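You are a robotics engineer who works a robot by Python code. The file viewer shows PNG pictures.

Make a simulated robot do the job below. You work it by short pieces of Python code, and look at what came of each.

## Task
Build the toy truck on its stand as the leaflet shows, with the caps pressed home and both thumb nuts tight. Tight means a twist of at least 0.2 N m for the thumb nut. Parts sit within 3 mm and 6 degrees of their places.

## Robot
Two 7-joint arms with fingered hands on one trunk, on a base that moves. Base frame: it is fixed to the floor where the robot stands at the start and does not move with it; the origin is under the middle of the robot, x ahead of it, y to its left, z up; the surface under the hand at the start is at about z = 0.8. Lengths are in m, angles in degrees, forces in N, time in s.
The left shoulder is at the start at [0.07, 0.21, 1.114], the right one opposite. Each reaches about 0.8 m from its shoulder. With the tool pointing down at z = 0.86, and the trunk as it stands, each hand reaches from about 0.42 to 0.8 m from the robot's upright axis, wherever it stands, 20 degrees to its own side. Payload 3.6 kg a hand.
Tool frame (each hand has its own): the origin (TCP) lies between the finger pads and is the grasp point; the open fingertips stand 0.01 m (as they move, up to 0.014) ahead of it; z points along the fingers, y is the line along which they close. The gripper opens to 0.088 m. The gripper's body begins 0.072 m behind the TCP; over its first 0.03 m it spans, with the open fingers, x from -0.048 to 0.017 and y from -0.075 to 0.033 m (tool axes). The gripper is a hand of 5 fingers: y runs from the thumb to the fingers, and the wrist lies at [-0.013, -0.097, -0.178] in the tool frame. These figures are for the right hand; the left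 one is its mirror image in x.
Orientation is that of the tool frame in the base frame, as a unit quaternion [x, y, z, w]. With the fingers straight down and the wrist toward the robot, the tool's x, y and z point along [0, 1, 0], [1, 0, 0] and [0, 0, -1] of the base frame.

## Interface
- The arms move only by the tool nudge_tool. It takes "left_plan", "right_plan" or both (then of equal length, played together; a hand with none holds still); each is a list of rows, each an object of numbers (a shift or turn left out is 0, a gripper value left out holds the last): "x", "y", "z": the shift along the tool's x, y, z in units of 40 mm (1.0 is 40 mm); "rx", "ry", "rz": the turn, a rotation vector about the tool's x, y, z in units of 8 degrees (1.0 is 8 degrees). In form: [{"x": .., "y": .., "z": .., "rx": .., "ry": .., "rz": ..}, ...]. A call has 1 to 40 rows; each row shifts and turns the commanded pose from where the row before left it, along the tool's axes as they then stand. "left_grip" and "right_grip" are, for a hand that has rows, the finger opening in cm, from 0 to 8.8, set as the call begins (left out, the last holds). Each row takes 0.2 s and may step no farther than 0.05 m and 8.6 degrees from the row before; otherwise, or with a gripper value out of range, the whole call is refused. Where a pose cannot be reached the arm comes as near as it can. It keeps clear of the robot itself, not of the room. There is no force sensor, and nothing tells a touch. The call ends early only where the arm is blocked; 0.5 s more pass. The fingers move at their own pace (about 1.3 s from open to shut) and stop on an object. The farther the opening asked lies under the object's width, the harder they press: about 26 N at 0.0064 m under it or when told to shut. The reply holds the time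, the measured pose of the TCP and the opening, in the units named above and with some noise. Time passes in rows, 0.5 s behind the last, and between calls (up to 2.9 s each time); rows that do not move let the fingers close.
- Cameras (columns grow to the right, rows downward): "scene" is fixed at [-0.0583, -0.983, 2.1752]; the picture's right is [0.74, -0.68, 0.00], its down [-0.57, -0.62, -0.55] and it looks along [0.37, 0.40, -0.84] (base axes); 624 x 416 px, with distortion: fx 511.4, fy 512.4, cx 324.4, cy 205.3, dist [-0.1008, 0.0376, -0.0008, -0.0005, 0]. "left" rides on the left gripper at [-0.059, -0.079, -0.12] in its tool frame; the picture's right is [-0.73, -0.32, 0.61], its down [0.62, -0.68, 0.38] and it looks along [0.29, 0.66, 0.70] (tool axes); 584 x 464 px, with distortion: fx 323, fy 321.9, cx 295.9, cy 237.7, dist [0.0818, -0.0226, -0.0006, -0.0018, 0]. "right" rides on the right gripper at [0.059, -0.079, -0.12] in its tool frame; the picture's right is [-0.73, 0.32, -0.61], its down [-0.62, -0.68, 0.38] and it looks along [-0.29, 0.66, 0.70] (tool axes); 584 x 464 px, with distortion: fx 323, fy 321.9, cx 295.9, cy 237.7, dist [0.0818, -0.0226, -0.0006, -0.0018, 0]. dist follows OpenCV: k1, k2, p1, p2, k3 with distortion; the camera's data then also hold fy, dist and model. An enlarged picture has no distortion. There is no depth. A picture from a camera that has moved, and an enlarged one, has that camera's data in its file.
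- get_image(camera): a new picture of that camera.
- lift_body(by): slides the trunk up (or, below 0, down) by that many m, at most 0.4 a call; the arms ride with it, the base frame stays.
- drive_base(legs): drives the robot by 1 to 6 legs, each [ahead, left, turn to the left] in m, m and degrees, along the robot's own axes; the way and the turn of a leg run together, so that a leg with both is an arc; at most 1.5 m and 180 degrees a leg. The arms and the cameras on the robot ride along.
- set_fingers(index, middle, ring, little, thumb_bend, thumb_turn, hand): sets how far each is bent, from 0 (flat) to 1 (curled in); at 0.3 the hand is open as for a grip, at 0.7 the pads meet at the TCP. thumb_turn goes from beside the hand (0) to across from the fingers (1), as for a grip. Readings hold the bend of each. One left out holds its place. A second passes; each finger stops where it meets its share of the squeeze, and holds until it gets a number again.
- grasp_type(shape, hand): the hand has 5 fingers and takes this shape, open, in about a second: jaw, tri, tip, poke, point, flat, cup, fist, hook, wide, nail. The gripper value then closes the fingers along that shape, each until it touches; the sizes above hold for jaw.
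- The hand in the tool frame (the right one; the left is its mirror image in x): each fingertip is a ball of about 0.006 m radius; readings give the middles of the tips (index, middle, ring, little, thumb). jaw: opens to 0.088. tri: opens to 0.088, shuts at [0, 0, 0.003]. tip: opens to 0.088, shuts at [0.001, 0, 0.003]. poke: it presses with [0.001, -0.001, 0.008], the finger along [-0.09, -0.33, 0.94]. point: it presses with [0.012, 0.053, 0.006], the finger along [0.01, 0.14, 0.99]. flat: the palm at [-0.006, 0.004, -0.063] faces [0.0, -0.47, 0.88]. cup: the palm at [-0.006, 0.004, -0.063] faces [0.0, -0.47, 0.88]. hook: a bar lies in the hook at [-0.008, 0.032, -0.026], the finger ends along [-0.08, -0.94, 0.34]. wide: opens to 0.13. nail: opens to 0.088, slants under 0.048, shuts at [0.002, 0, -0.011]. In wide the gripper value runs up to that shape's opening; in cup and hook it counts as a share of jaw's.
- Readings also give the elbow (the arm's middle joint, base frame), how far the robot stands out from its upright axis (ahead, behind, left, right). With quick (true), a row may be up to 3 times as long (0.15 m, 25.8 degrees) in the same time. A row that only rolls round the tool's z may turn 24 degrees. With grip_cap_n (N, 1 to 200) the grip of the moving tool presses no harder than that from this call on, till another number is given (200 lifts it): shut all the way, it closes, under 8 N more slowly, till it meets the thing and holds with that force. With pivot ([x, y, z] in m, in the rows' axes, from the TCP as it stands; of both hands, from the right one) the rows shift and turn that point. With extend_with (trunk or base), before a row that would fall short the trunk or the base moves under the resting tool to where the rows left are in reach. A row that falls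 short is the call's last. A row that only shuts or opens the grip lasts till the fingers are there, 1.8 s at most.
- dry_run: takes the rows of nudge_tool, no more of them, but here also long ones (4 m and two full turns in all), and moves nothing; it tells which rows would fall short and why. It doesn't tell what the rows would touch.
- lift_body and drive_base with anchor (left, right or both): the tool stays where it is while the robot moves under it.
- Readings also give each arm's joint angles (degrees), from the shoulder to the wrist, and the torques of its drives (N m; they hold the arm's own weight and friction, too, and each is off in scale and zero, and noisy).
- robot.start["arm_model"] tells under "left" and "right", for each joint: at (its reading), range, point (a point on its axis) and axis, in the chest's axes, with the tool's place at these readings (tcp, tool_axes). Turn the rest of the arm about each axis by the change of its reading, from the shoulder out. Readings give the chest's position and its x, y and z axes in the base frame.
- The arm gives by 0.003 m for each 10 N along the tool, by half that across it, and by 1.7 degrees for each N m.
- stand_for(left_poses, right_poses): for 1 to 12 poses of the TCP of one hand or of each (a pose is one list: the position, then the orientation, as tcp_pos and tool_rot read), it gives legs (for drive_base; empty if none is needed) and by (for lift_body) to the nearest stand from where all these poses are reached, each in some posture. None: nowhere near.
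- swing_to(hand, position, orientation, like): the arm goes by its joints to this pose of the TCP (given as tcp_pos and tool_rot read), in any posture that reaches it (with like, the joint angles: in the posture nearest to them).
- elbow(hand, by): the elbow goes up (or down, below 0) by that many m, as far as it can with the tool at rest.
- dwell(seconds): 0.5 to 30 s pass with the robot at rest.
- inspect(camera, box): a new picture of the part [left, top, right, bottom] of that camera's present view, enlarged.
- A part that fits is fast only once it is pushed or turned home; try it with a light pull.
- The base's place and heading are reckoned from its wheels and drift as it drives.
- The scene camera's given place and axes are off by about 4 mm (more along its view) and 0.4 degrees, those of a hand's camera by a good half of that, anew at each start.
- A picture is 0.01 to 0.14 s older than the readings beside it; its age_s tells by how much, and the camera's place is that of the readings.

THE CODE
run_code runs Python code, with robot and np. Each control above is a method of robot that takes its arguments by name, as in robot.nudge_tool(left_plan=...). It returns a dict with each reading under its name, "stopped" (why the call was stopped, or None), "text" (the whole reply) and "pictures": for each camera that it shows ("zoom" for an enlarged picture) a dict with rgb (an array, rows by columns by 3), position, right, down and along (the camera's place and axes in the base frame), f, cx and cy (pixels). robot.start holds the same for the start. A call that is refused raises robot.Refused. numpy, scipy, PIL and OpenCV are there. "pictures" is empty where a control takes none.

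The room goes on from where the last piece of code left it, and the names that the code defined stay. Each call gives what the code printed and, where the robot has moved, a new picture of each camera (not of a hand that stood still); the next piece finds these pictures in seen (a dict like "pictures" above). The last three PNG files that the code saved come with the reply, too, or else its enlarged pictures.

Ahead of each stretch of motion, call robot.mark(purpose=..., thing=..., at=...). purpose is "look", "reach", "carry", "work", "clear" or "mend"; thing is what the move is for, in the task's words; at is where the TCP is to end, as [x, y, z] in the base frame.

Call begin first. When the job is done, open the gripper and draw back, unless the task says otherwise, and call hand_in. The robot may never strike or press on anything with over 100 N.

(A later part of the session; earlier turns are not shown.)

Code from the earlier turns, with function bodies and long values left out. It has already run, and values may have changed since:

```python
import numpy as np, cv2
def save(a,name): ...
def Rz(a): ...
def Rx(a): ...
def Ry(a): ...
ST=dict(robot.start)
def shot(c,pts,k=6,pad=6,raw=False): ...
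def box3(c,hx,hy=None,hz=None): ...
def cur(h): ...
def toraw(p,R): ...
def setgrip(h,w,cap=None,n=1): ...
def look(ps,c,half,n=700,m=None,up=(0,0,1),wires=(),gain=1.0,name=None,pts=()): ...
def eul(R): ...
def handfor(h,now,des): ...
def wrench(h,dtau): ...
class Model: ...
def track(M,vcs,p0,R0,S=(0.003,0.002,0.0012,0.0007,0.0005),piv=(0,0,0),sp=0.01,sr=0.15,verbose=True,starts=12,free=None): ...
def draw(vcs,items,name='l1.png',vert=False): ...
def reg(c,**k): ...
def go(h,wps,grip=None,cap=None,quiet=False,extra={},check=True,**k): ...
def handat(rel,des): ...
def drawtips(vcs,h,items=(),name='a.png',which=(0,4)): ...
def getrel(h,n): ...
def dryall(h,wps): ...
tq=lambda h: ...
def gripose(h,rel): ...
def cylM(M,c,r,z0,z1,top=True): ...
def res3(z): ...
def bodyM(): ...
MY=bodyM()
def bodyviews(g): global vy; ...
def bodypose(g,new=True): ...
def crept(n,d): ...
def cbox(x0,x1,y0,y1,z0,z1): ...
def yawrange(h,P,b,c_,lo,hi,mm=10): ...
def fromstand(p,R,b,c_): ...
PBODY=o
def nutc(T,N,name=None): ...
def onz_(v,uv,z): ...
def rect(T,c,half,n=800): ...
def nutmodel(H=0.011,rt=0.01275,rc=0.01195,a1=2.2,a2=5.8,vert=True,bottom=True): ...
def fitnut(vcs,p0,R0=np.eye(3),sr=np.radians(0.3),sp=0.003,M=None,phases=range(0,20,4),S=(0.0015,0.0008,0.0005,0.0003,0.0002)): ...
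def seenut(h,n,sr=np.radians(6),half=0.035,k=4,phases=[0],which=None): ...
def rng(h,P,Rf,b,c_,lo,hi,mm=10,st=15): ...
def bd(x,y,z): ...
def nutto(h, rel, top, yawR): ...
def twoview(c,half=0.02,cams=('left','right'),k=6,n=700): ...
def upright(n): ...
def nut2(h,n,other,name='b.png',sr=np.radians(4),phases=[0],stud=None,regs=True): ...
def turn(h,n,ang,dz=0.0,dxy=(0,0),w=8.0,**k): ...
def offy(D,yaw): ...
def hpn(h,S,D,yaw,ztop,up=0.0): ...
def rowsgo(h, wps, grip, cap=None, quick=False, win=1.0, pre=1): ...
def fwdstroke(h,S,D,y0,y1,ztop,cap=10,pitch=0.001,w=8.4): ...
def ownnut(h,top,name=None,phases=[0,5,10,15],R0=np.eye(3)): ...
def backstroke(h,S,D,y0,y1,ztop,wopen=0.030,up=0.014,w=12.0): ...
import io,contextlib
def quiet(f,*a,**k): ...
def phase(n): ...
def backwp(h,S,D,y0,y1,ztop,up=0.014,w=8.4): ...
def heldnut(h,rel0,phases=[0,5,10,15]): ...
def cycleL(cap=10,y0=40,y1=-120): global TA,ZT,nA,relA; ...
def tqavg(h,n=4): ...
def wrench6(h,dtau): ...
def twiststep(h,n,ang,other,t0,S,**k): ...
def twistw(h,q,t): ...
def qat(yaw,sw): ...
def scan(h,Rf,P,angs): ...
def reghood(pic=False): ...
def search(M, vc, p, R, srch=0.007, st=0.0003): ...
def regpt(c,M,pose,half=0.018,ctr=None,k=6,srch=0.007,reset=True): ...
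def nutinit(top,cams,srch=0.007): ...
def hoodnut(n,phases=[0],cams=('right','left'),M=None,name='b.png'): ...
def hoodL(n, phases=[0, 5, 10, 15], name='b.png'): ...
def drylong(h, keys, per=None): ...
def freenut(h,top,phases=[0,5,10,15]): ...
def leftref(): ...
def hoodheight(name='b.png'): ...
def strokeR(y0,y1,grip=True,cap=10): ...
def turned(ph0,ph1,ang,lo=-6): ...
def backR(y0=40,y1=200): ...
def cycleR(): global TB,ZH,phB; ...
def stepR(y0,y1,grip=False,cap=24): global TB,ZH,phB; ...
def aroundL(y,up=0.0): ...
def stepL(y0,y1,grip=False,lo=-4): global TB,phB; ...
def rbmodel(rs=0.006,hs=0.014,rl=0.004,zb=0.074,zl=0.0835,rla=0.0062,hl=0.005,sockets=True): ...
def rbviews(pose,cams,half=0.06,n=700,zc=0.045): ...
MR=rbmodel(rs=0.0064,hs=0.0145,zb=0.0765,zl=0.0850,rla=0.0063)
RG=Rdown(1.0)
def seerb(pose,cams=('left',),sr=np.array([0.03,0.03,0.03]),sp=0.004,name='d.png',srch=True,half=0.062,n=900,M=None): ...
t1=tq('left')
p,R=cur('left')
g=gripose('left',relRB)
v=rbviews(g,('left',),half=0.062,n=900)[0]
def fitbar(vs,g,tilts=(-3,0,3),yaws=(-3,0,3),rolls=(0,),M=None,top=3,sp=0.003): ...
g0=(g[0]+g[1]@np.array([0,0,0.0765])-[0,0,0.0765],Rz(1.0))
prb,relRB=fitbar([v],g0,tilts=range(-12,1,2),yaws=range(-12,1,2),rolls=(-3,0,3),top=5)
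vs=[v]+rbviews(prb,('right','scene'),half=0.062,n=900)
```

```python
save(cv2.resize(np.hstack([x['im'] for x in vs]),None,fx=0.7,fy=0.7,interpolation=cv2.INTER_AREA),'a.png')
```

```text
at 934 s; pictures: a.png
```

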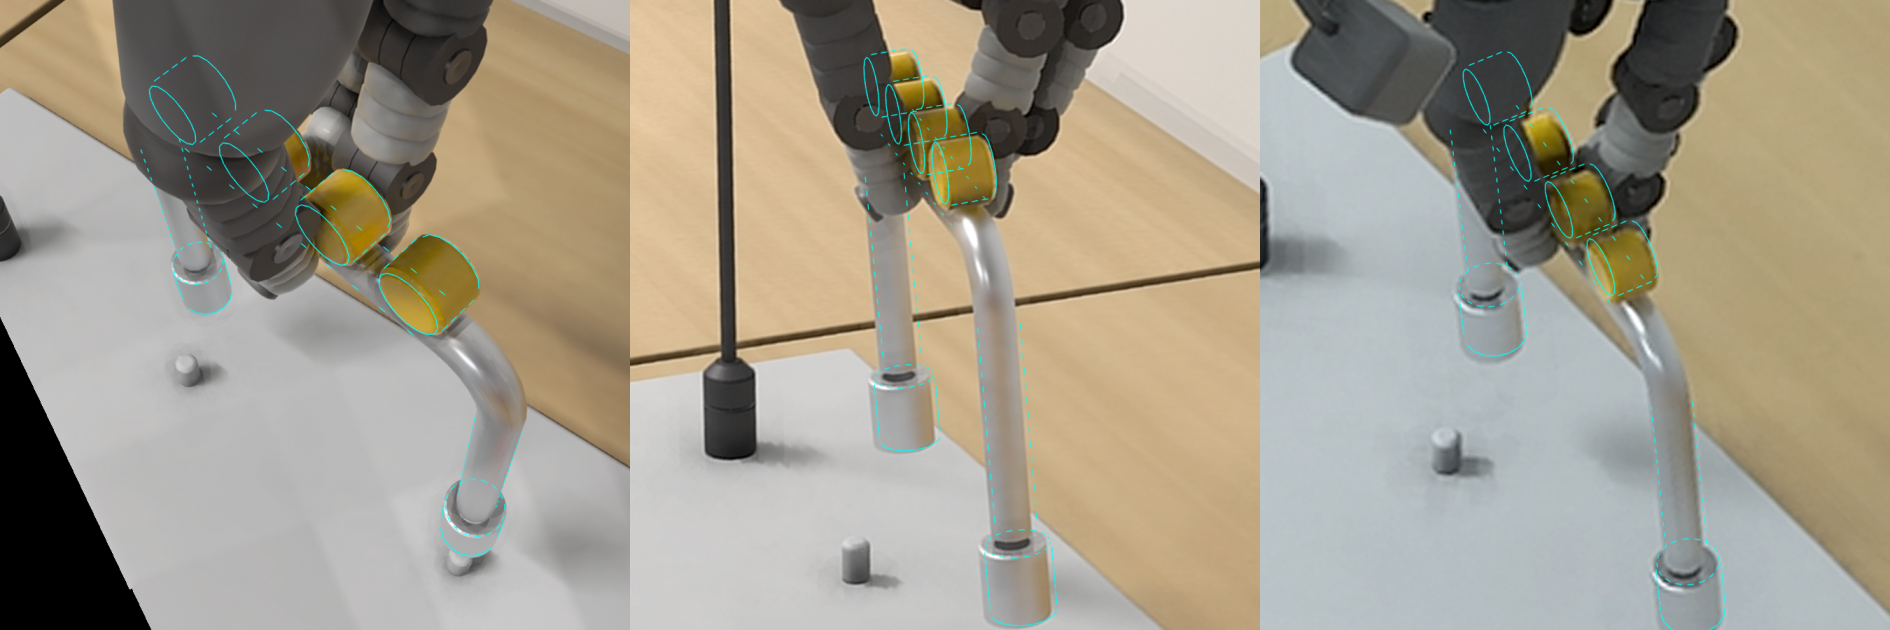

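```python
PBODY0=PBODY
PBODY=(PBODY[0]+np.array([-0.0012,0.0005,0.0]),PBODY[1])
def bardes(up): return bd(0.056,0,0.021+up),PBODY[1].copy()
pH,RH=handat(relRB,bardes(0.0117+0.012)); pH=pH+[0.0005,0.0,-0.001]; print(pH,eul(RH))
p,R=cur('left')
wl=[(p+[-0.01,-0.01,0.06],R,0.025),(np.array([0.61,-0.06,1.045]),RH,0.035),(pH+[0.008,0.02,0.028],RH,0.03),(pH+[0,0,0.012],RH,0.012),(pH,RH,0.006)]
if dryall('left',wl+[(pH-[0,0,0.03],RH,0.01)]):
    go('left',wl)
    reg('left'); reg('right')
    g=gripose('left',relRB); vs=rbviews(g,('left','right','scene'),half=0.075,n=900,zc=0.03)
    prb,relRB=fitbar(vs[:1],g)
    MBP=Model()
    for s in (-1,1): cylM(MBP,(0.056,s*0.044),0.0029,0.021,0.0327)
    draw(vs,[(MR,*prb),(MY,*PBODY),(MBP,*PBODY)]); save(cv2.resize(np.hstack([x['im'] for x in vs]),None,fx=0.72,fy=0.72,interpolation=cv2.INTER_AREA),'a.png')
```

```text
[ 0.5409 -0.267   1.013 ] [-174.88   -1.01   99.51]
25 rows: every row is in reach | left fingertips at the last pose, as now bent (base frame): [[0.551, -0.272, 0.981], [0.551, -0.258, 0.982], [0.544, -0.246, 1.04], [0.542, -0.237, 1.045], [0.535, -0.266, 0.983]]
left t 940.2 at [ 0.5421 -0.2654  1.0166] err mm [1.2 1.6 3.6] deg [-0.29 -0.01 -0.03] grip 0.0001 q [98.6, 15.0, -120.6, 105.5, 56.9, -69.4, 111.6] cz 1.3146
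_tmp 189 leaflet points
reg left [ 1.48  0.33 -0.82 -0.   -0.01  0.14] cost 10.2
_tmp 39 leaflet points
reg right [-0.11  0.95 -0.16 -0.06  0.03  0.06] cost 3.4
track dp [ 0.2 -0.   0.3] +- [0.2 0.2 0.5] drot [-0.7 -0.  -1.8] +- [0.1 0.1 0.2] score [0.46]
bar [ 0.5404 -0.2679  0.9368] [-0.44  0.2   2.29] grip point in tool [-0.7 -1.1  3.8]
at 940 s; pictures: scene, left, a.png
```

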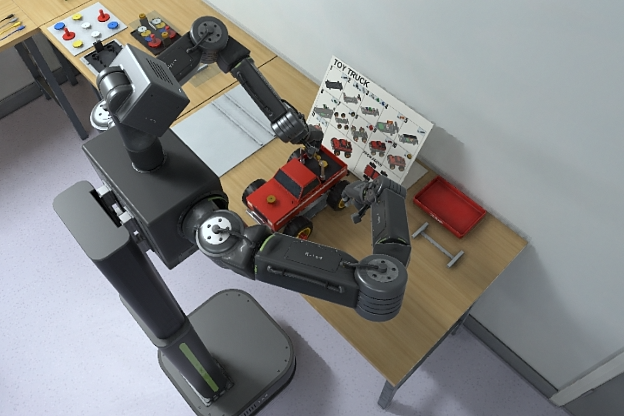

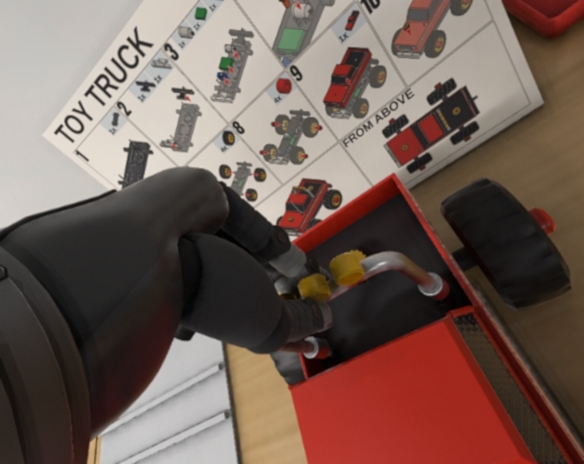

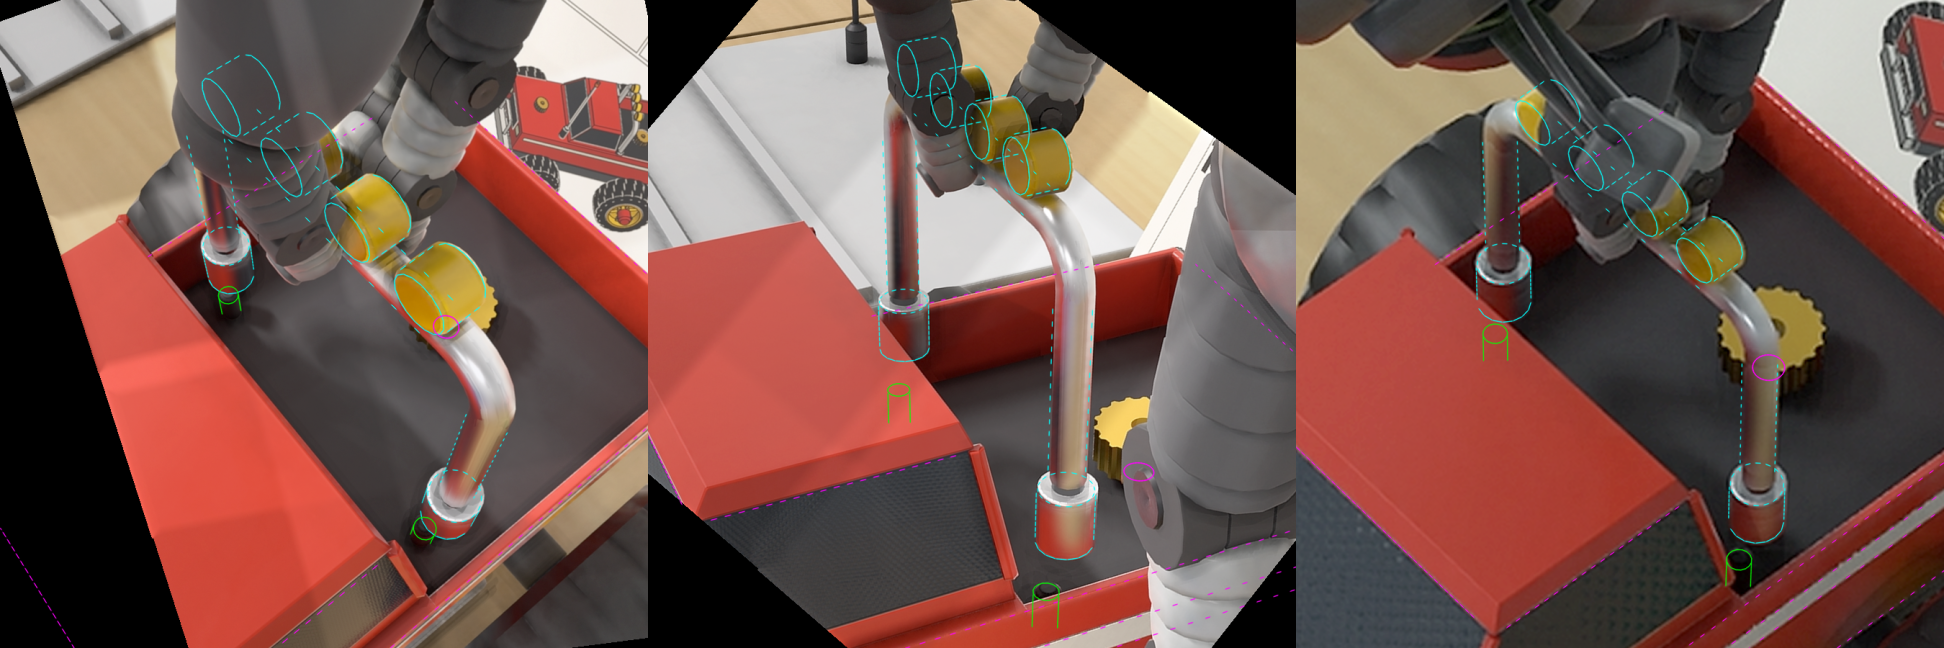

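```python
BP=[bd(0.056,s*0.044,0.0327) for s in (-1,1)]
def pinviews(dz=0.006,half=0.02,gain=2.0):
    V=[]
    for c,i in (('left',0),('left',1),('right',0),('scene',0)):
        P=BP[i]+[0,0,dz]; V.append(look(shot(c,box3(P,half*1.1),k=6),P,half,480,gain=gain))
    return V
V=pinviews(); 
draw(V,[(MR,*prb),(MY,*PBODY),(MBP,*PBODY)]); save(np.vstack([np.hstack([x['rgb'] for x in V]),np.hstack([x['im'] for x in V])]),'a.png')
```

```text
at 940 s; pictures: l1.png, a.png
```

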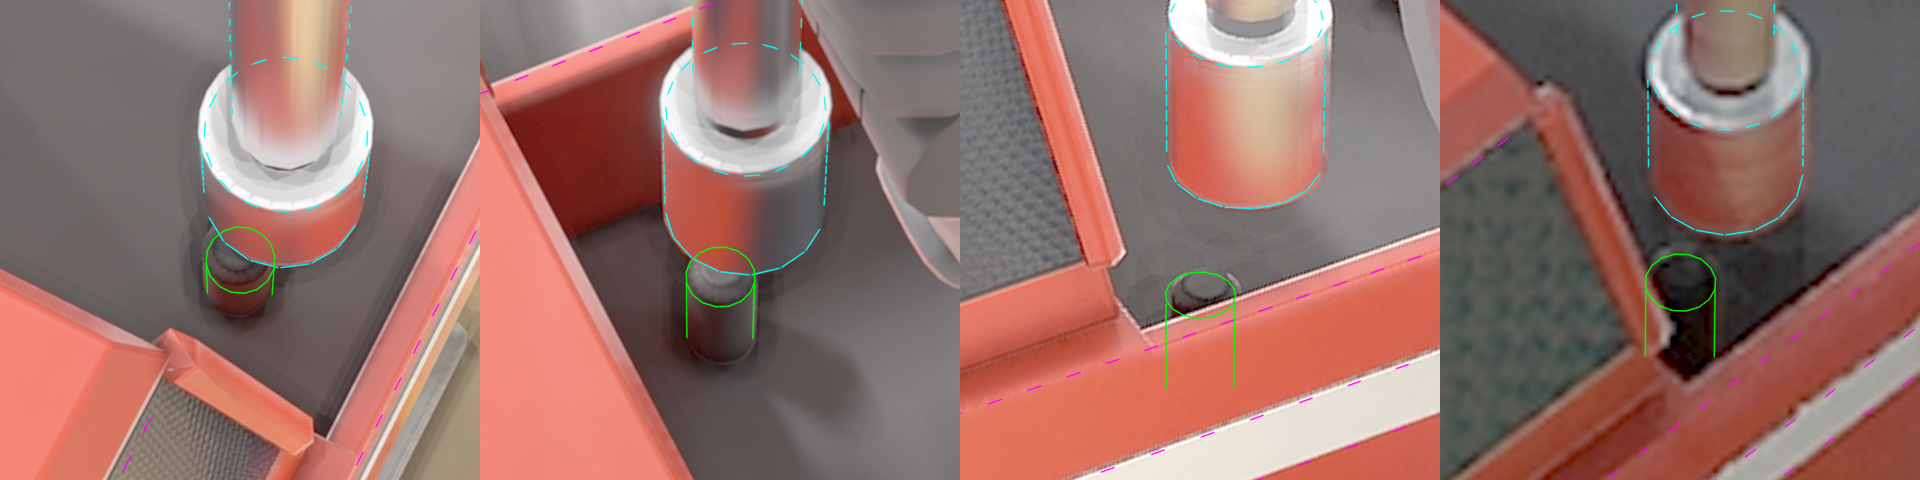

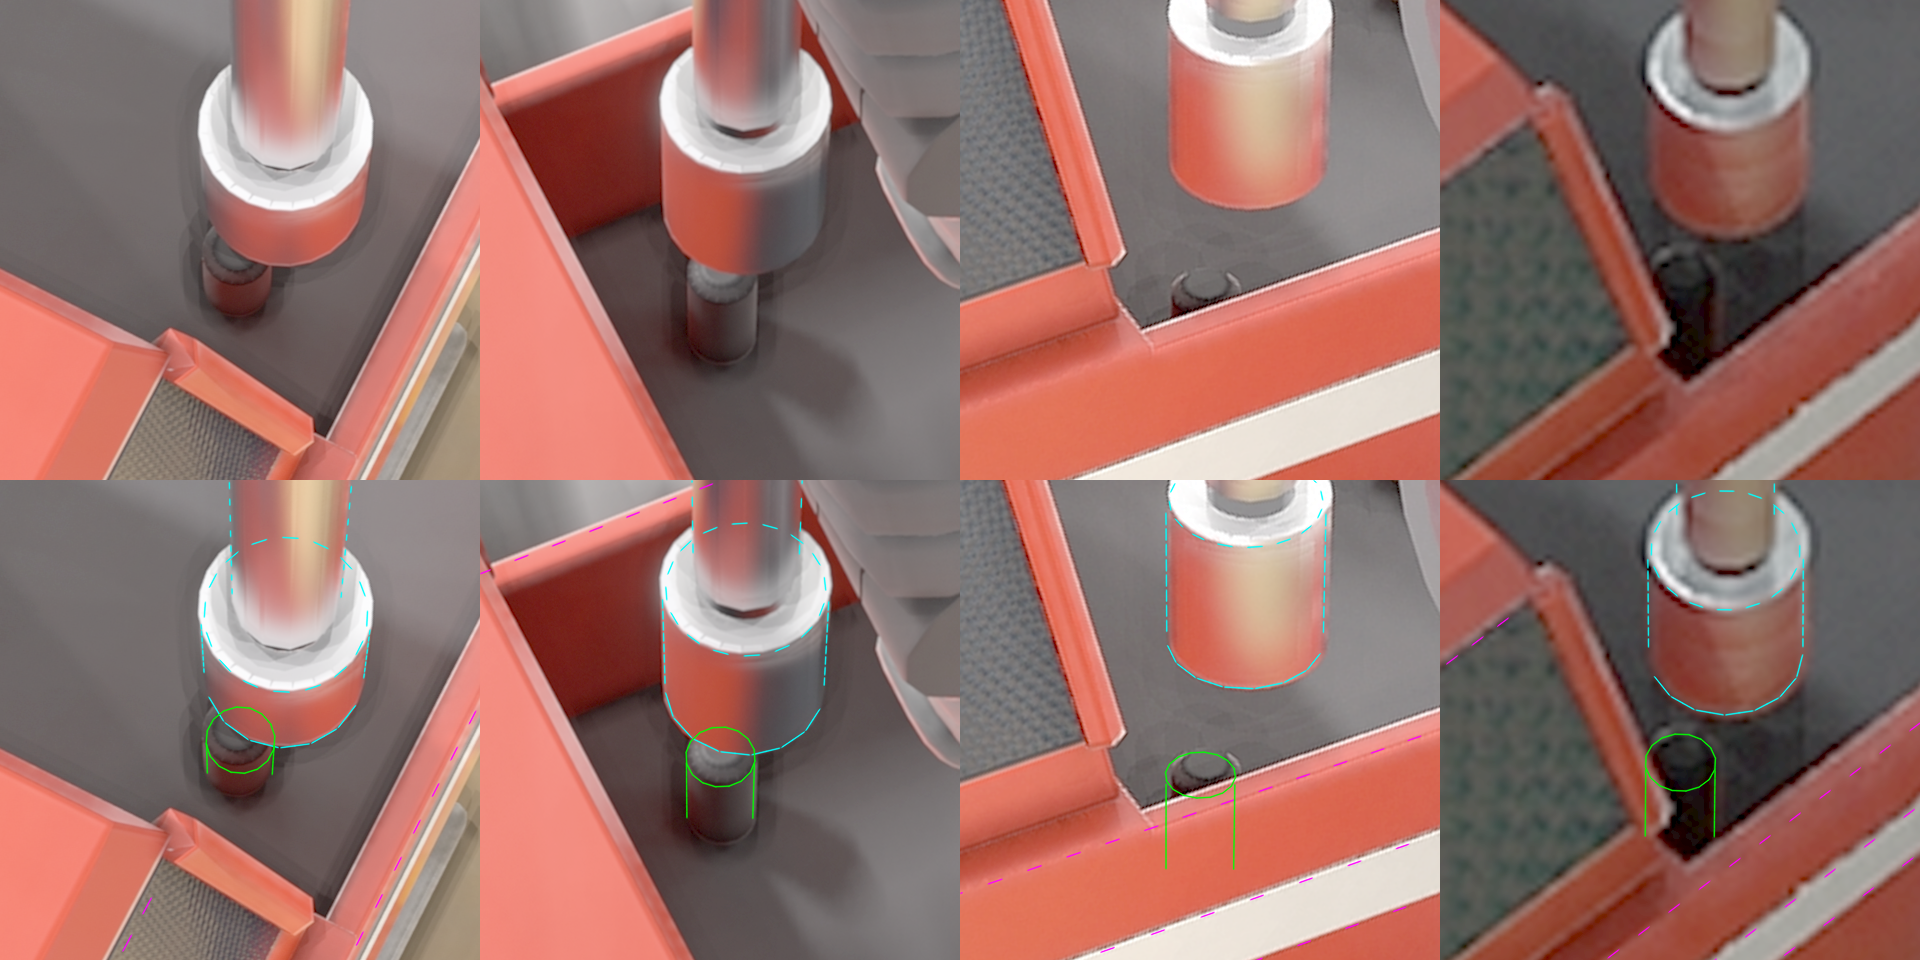

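```python
PBODY=(PBODY[0]+np.array([0.00035,0.0003,0.0]),PBODY[1]); BP=[bd(0.056,s*0.044,0.0327) for s in (-1,1)]
def sockoff(q):
    for s,P in zip((-1,1),BP): print(' socket',s,'- pin top mm',((q[0]+q[1]@np.array([0,s*0.044,0])-P)*1e3).round(2))
sockoff(prb)
des=bardes(0.0117+0.0025); p,R=handfor('left',prb,des)
go('left',[(p+[0,0,0.005],R,0.005),(p,R,0.003)],check=False)
def barnow(g,**k):
    reg('left'); reg('right')
    vs=rbviews(g,('left','right','scene'),half=0.075,n=900,zc=0.03)
    q,rel=fitbar(vs[:1],g,**k); sockoff(q)
    V=pinviews(dz=0.002); draw(V,[(MR,*q),(MY,*PBODY),(MBP,*PBODY)]); save(np.vstack([np.hstack([x['rgb'] for x in V]),np.hstack([x['im'] for x in V])]),'a.png'); return q,rel
prb,relRB=barnow(des,tilts=(-1.5,0,1.5),yaws=(-1.5,0,1.5)); t0L=tq('left')
```

```text
socket -1 - pin top mm [ 2.52 -2.72 15.13]
 socket 1 - pin top mm [ 0.66 -2.77 14.  ]
left t 941.7 at [ 0.5414 -0.2628  1.0026] err mm [2.1 2.4 1.7] deg [-0.19  0.14  0.09] grip 0.0001 q [97.3, 14.8, -121.6, 105.1, 55.2, -68.9, 111.3] cz 1.3146
_tmp 179 leaflet points
reg left [ 2.51  0.76 -0.82 -0.04  0.1   0.07] cost 16.3
track dp [ 0.1  0.  -0.8] +- [0.2 0.2 0.5] drot [-0.1  0.2  0.4] +- [0.1 0.1 0.2] score [0.46]
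bar [ 0.5382 -0.2642  0.9242] [0.19 0.43 1.43] grip point in tool [-0.2 -1.1  3.6]
 socket -1 - pin top mm [-0.3   0.9   2.02]
 socket 1 - pin top mm [-0.84  0.89  1.85]
at 942 s; pictures: scene, left, l1.png, a.png
```

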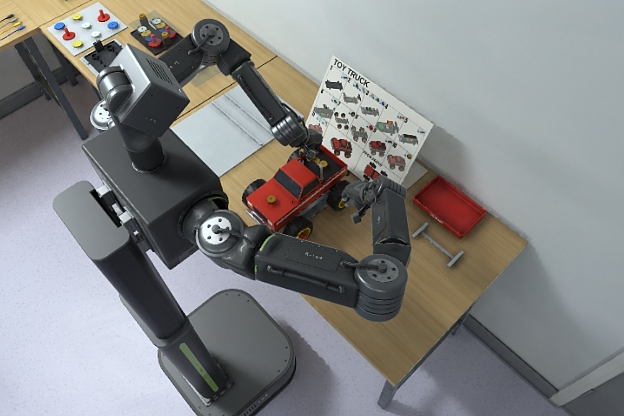

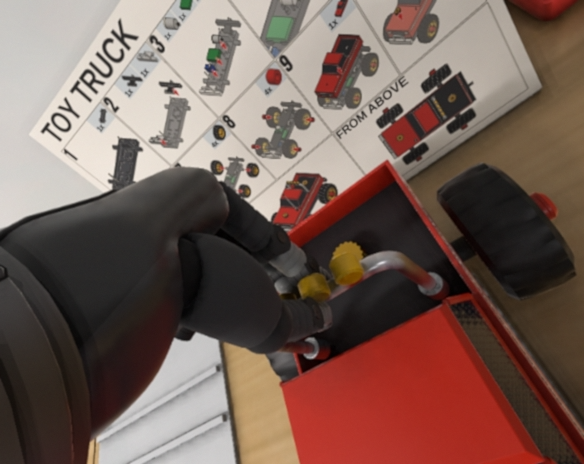

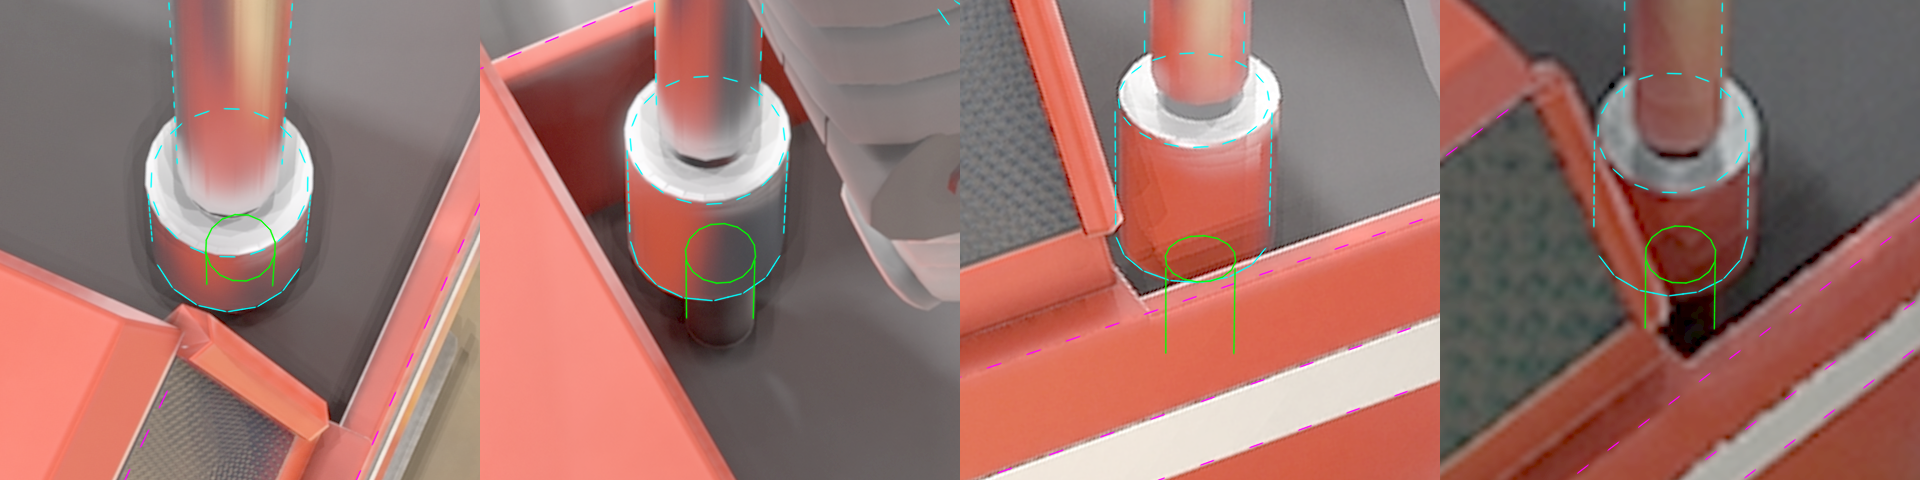

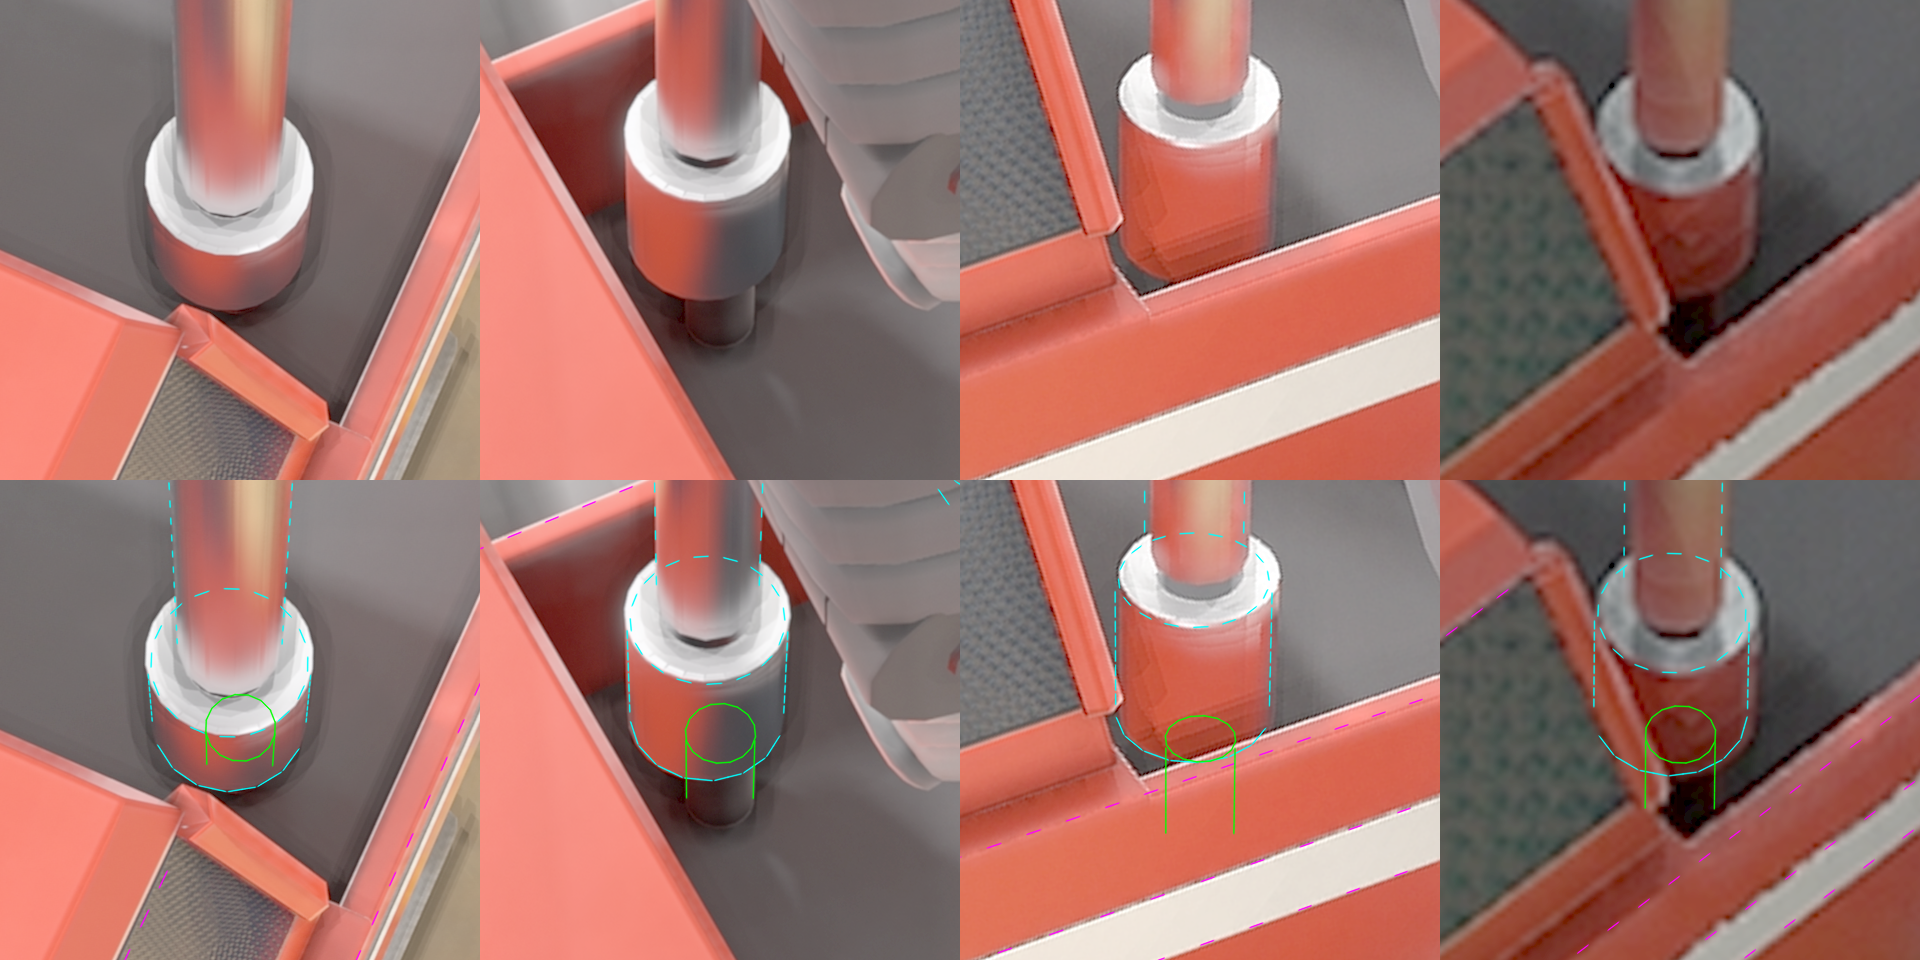

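```python
d=np.array([0.00027,-0.001,-0.001]); des=(prb[0]+d,Rz(-0.55)@prb[1]); p,R=handfor('left',prb,des)
go('left',[(p,R,0.001)],check=False,win=1.0)
prb,relRB=barnow(des,tilts=(-1,0,1),yaws=(-1,0,1)); print(wrench('left',tq('left')-t0L))
```

```text
left t 942.5 at [ 0.5414 -0.2643  1.0014] err mm [1.8 1.9 1.5] deg [-0.3   0.22  0.07] grip 0.0001 q [97.1, 14.6, -121.6, 104.7, 55.1, -68.7, 110.9] cz 1.3146
_tmp 178 leaflet points
reg left [ 1.52  0.21 -0.36 -0.01  0.05  0.02] cost 6.2
_tmp 38 leaflet points
reg right [-0.06  0.95 -0.15 -0.06  0.03  0.06] cost 3.3
track dp [-0.   0.2 -0.2] +- [0.2 0.2 0.5] drot [ 0.3 -0.6 -0.1] +- [0.1 0.1 0.2] score [0.46]
bar [ 0.5384 -0.2655  0.923 ] [0.45 0.79 1.76] grip point in tool [-0.1 -1.2  3.8]
 socket -1 - pin top mm [ 0.07 -0.33  0.6 ]
 socket 1 - pin top mm [-0.95 -0.35  0.83]
[-0.4  0.2  1.3]
at 943 s; pictures: scene, l1.png, a.png
```

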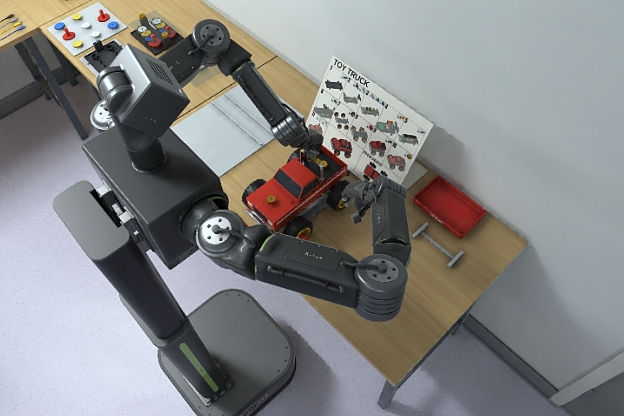

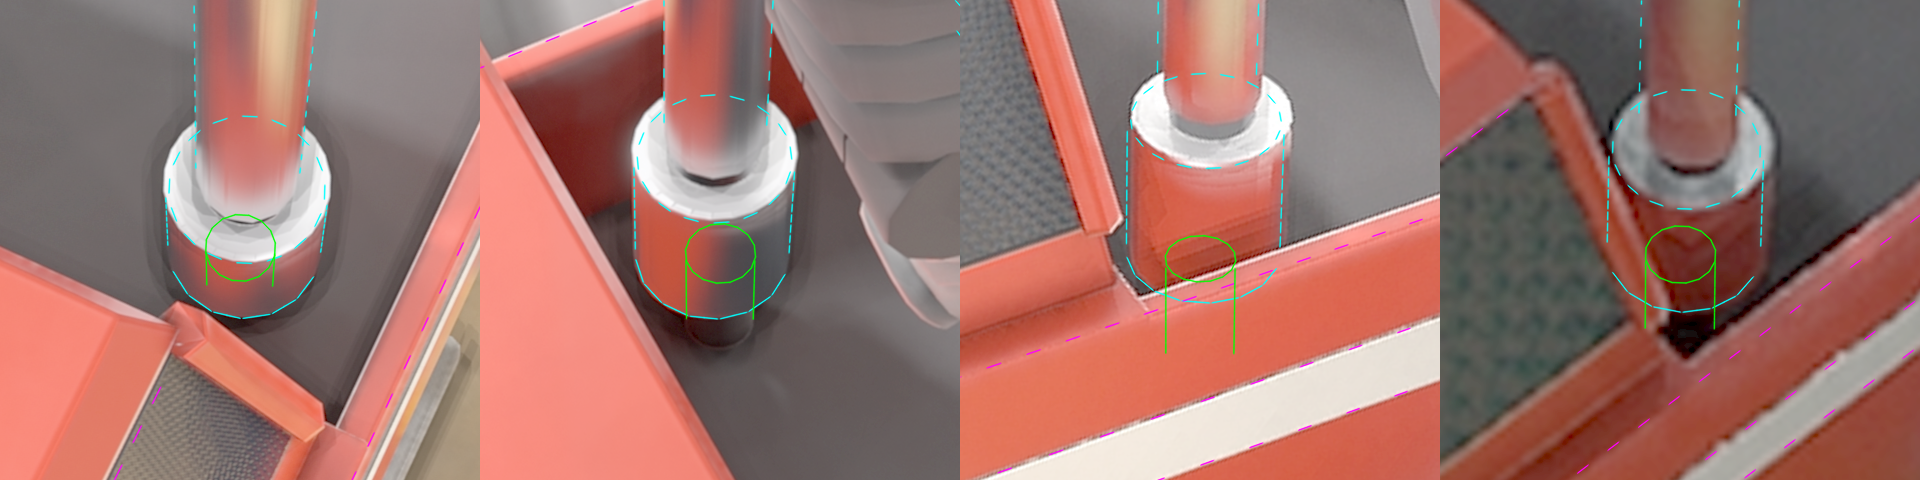

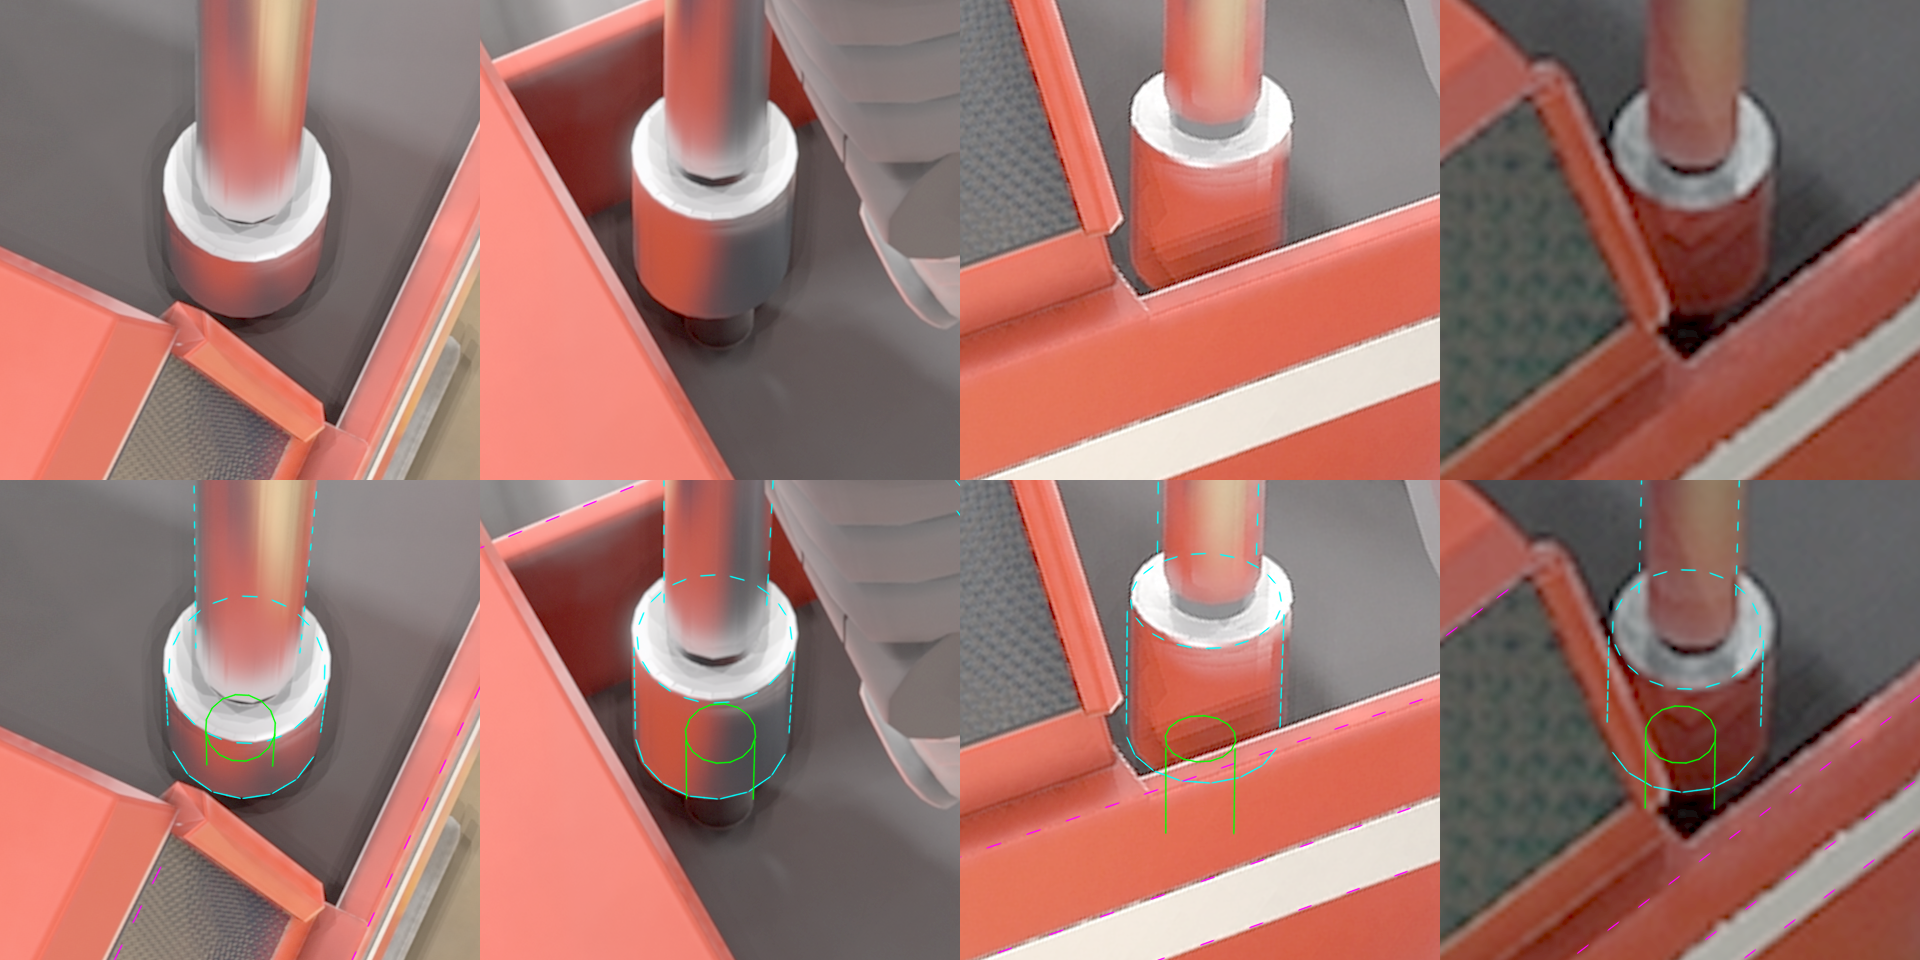

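```python
robot.mark(purpose='work',thing='roll bar onto its two pins',at=[float(v) for v in toraw(cur('left')[0]-[0,0,0.013],cur('left')[1])[0]])
d=np.array([0.0003,0.0003,0.0]); des=(prb[0]+d,Rz(-0.9)@prb[1]); p,R=handfor('left',prb,des)
go('left',[(p,R,0.0005,0.5),(p+[0,0,-0.0045],R,0.0012)],check=False,win=1.0)
print(wrench('left',tq('left')-t0L))
prb,relRB=barnow((des[0]-[0,0,0.004],des[1]),tilts=(-1,0,1),yaws=(-1,0,1))
```

```text
left t 944.1 at [ 0.5412 -0.2639  0.9987] err mm [1.3 2.  3.3] deg [-0.24 -0.01  0.16] grip 0.0001 q [96.7, 14.8, -121.9, 104.7, 54.1, -68.0, 110.5] cz 1.3146
[-0.   0.1  0.3]
_tmp 173 leaflet points
reg left [ 0.6  -1.44 -0.88  0.09 -0.06  0.07] cost 10.6
track dp [-0.4 -0.2  0. ] +- [0.2 0.2 0.5] drot [-0.3  0.4 -0.5] +- [0.1 0.2 0.2] score [0.45]
bar [ 0.5389 -0.2646  0.9192] [0.18 0.17 0.3 ] grip point in tool [ 0.  -1.   3.9]
 socket -1 - pin top mm [-0.49  0.53 -2.97]
 socket 1 - pin top mm [ 0.7   0.55 -3.15]
at 944 s; pictures: scene, left, l1.png, a.png
```

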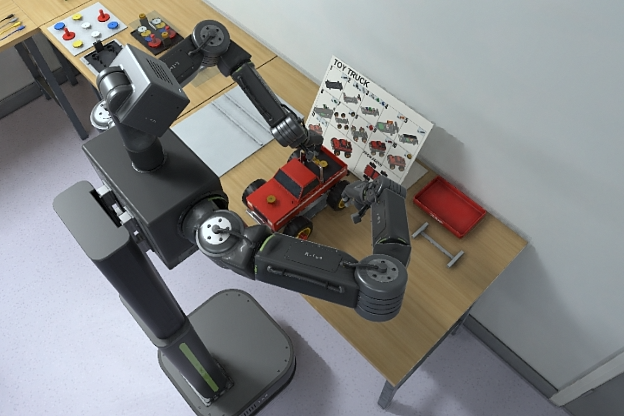

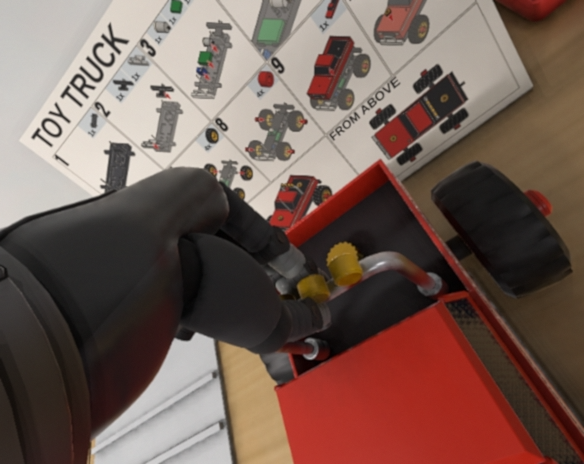

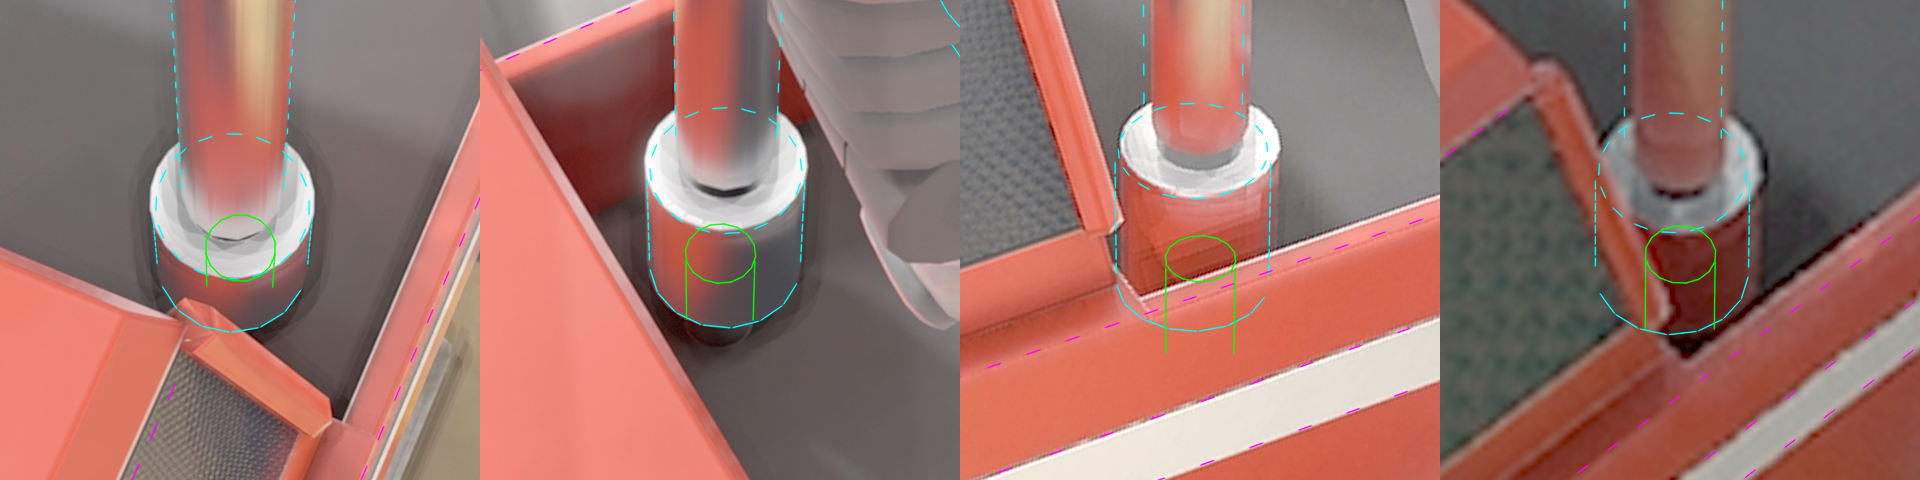

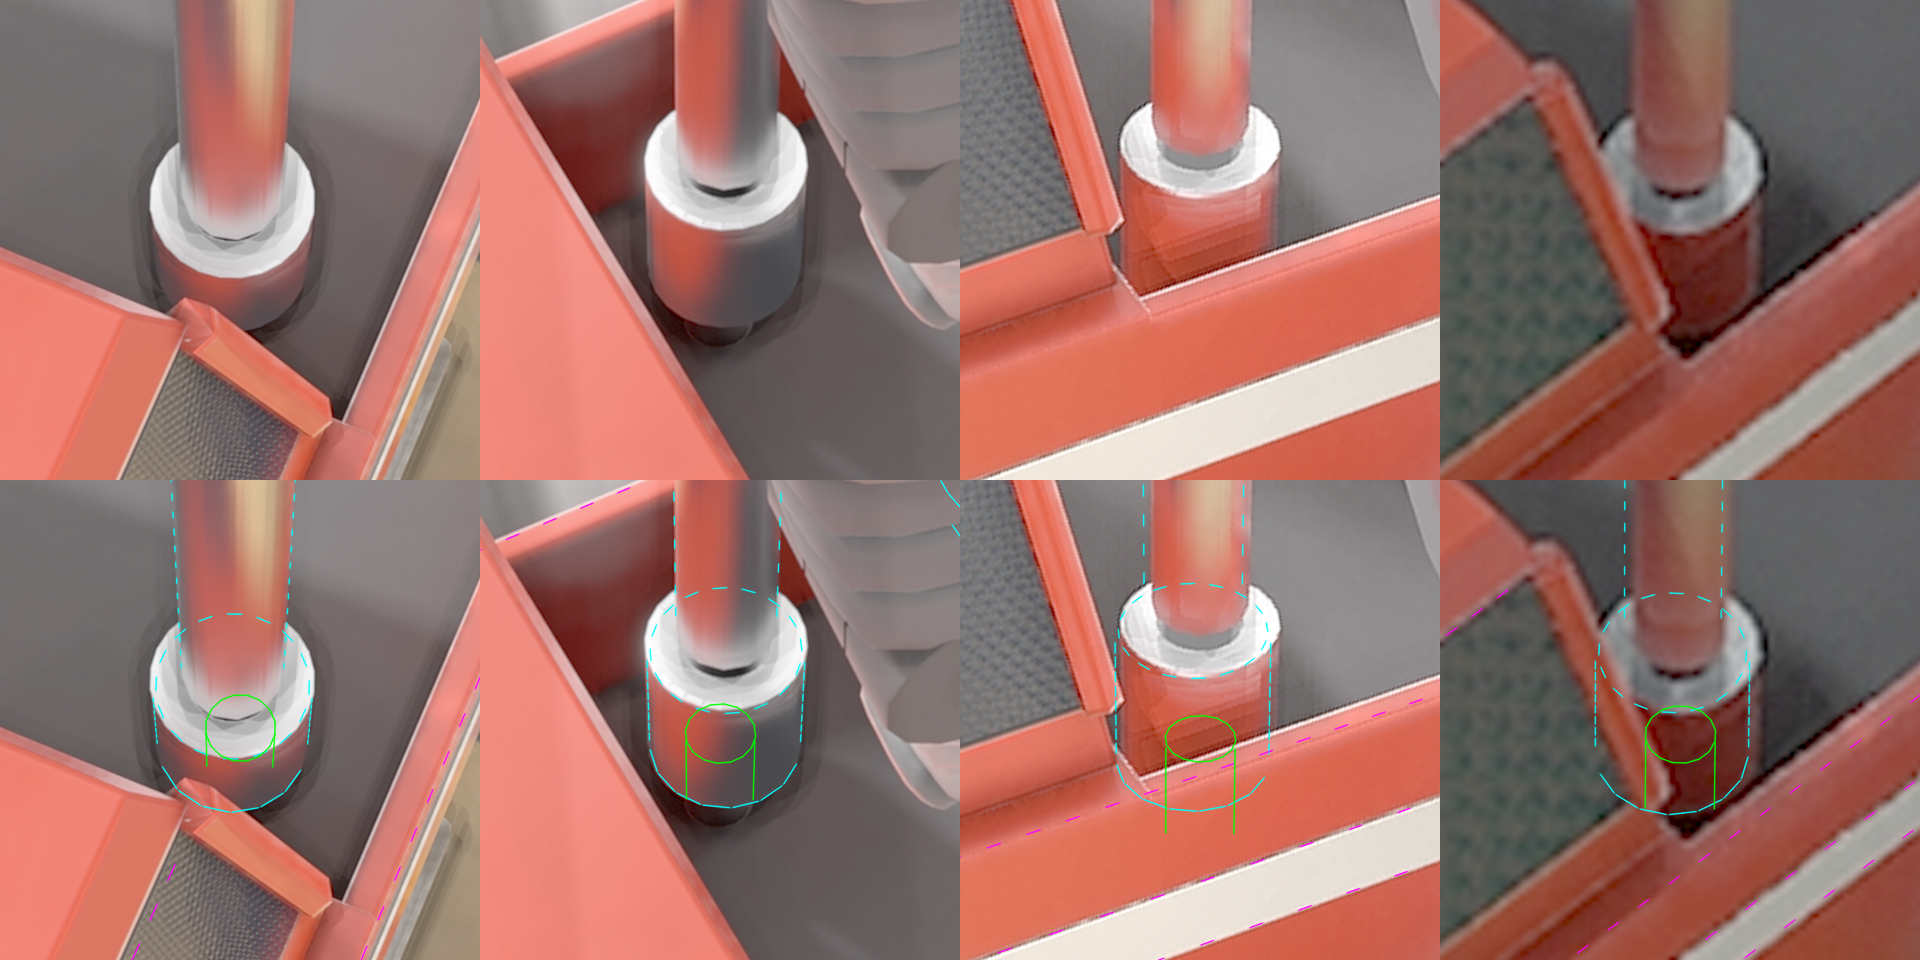

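```python
des=(prb[0]+[0,-0.0003,-0.0095],Rz(0.4)@prb[1]); p,R=handfor('left',prb,des)
go('left',[(p,R,0.002)],check=False,win=1.0,cap=18)
print(wrench('left',tq('left')-t0L),ST['left_fingertips'])
prb,relRB=barnow((des[0]+[0,0,0.0015],des[1]),tilts=(-1,0,1),yaws=(-1,0,1),rolls=(-1.5,0,1.5))
```

```text
left t 945.8 at [ 0.5402 -0.2656  0.9899] err mm [0.3 0.6 4. ] deg [-0.08  0.16 -0.09] grip 0.0021 q [95.3, 14.2, -122.2, 103.6, 53.2, -67.9, 111.1] cz 1.3151
[1.9 2.6 0.4] [[-0.0065, 0.0057, 0.0034], [0.0118, 0.0069, 0.0043], [0.0205, -0.0032, -0.0543], [0.0308, -0.0048, -0.0602], [0.0026, -0.0078, 0.0018]]
_tmp 174 leaflet points
reg left [ 1.43 -0.06 -1.37  0.02  0.02  0.04] cost 8.4
_tmp 39 leaflet points
reg right [-0.12  0.85 -0.25 -0.05  0.03  0.05] cost 2.8
track dp [ 0.   0.5 -0.5] +- [0.2 0.2 0.6] drot [ 0.1 -0.1 -0.1] +- [0.2 0.2 0.2] score [0.42]
bar [ 0.5394 -0.2647  0.9107] [0.24 0.04 0.6 ] grip point in tool [ 1.5 -0.2  2.5]
 socket -1 - pin top mm [  0.25   0.43 -11.48]
 socket 1 - pin top mm [  0.99   0.44 -11.57]
at 946 s; pictures: scene, left, l1.png, a.png
```

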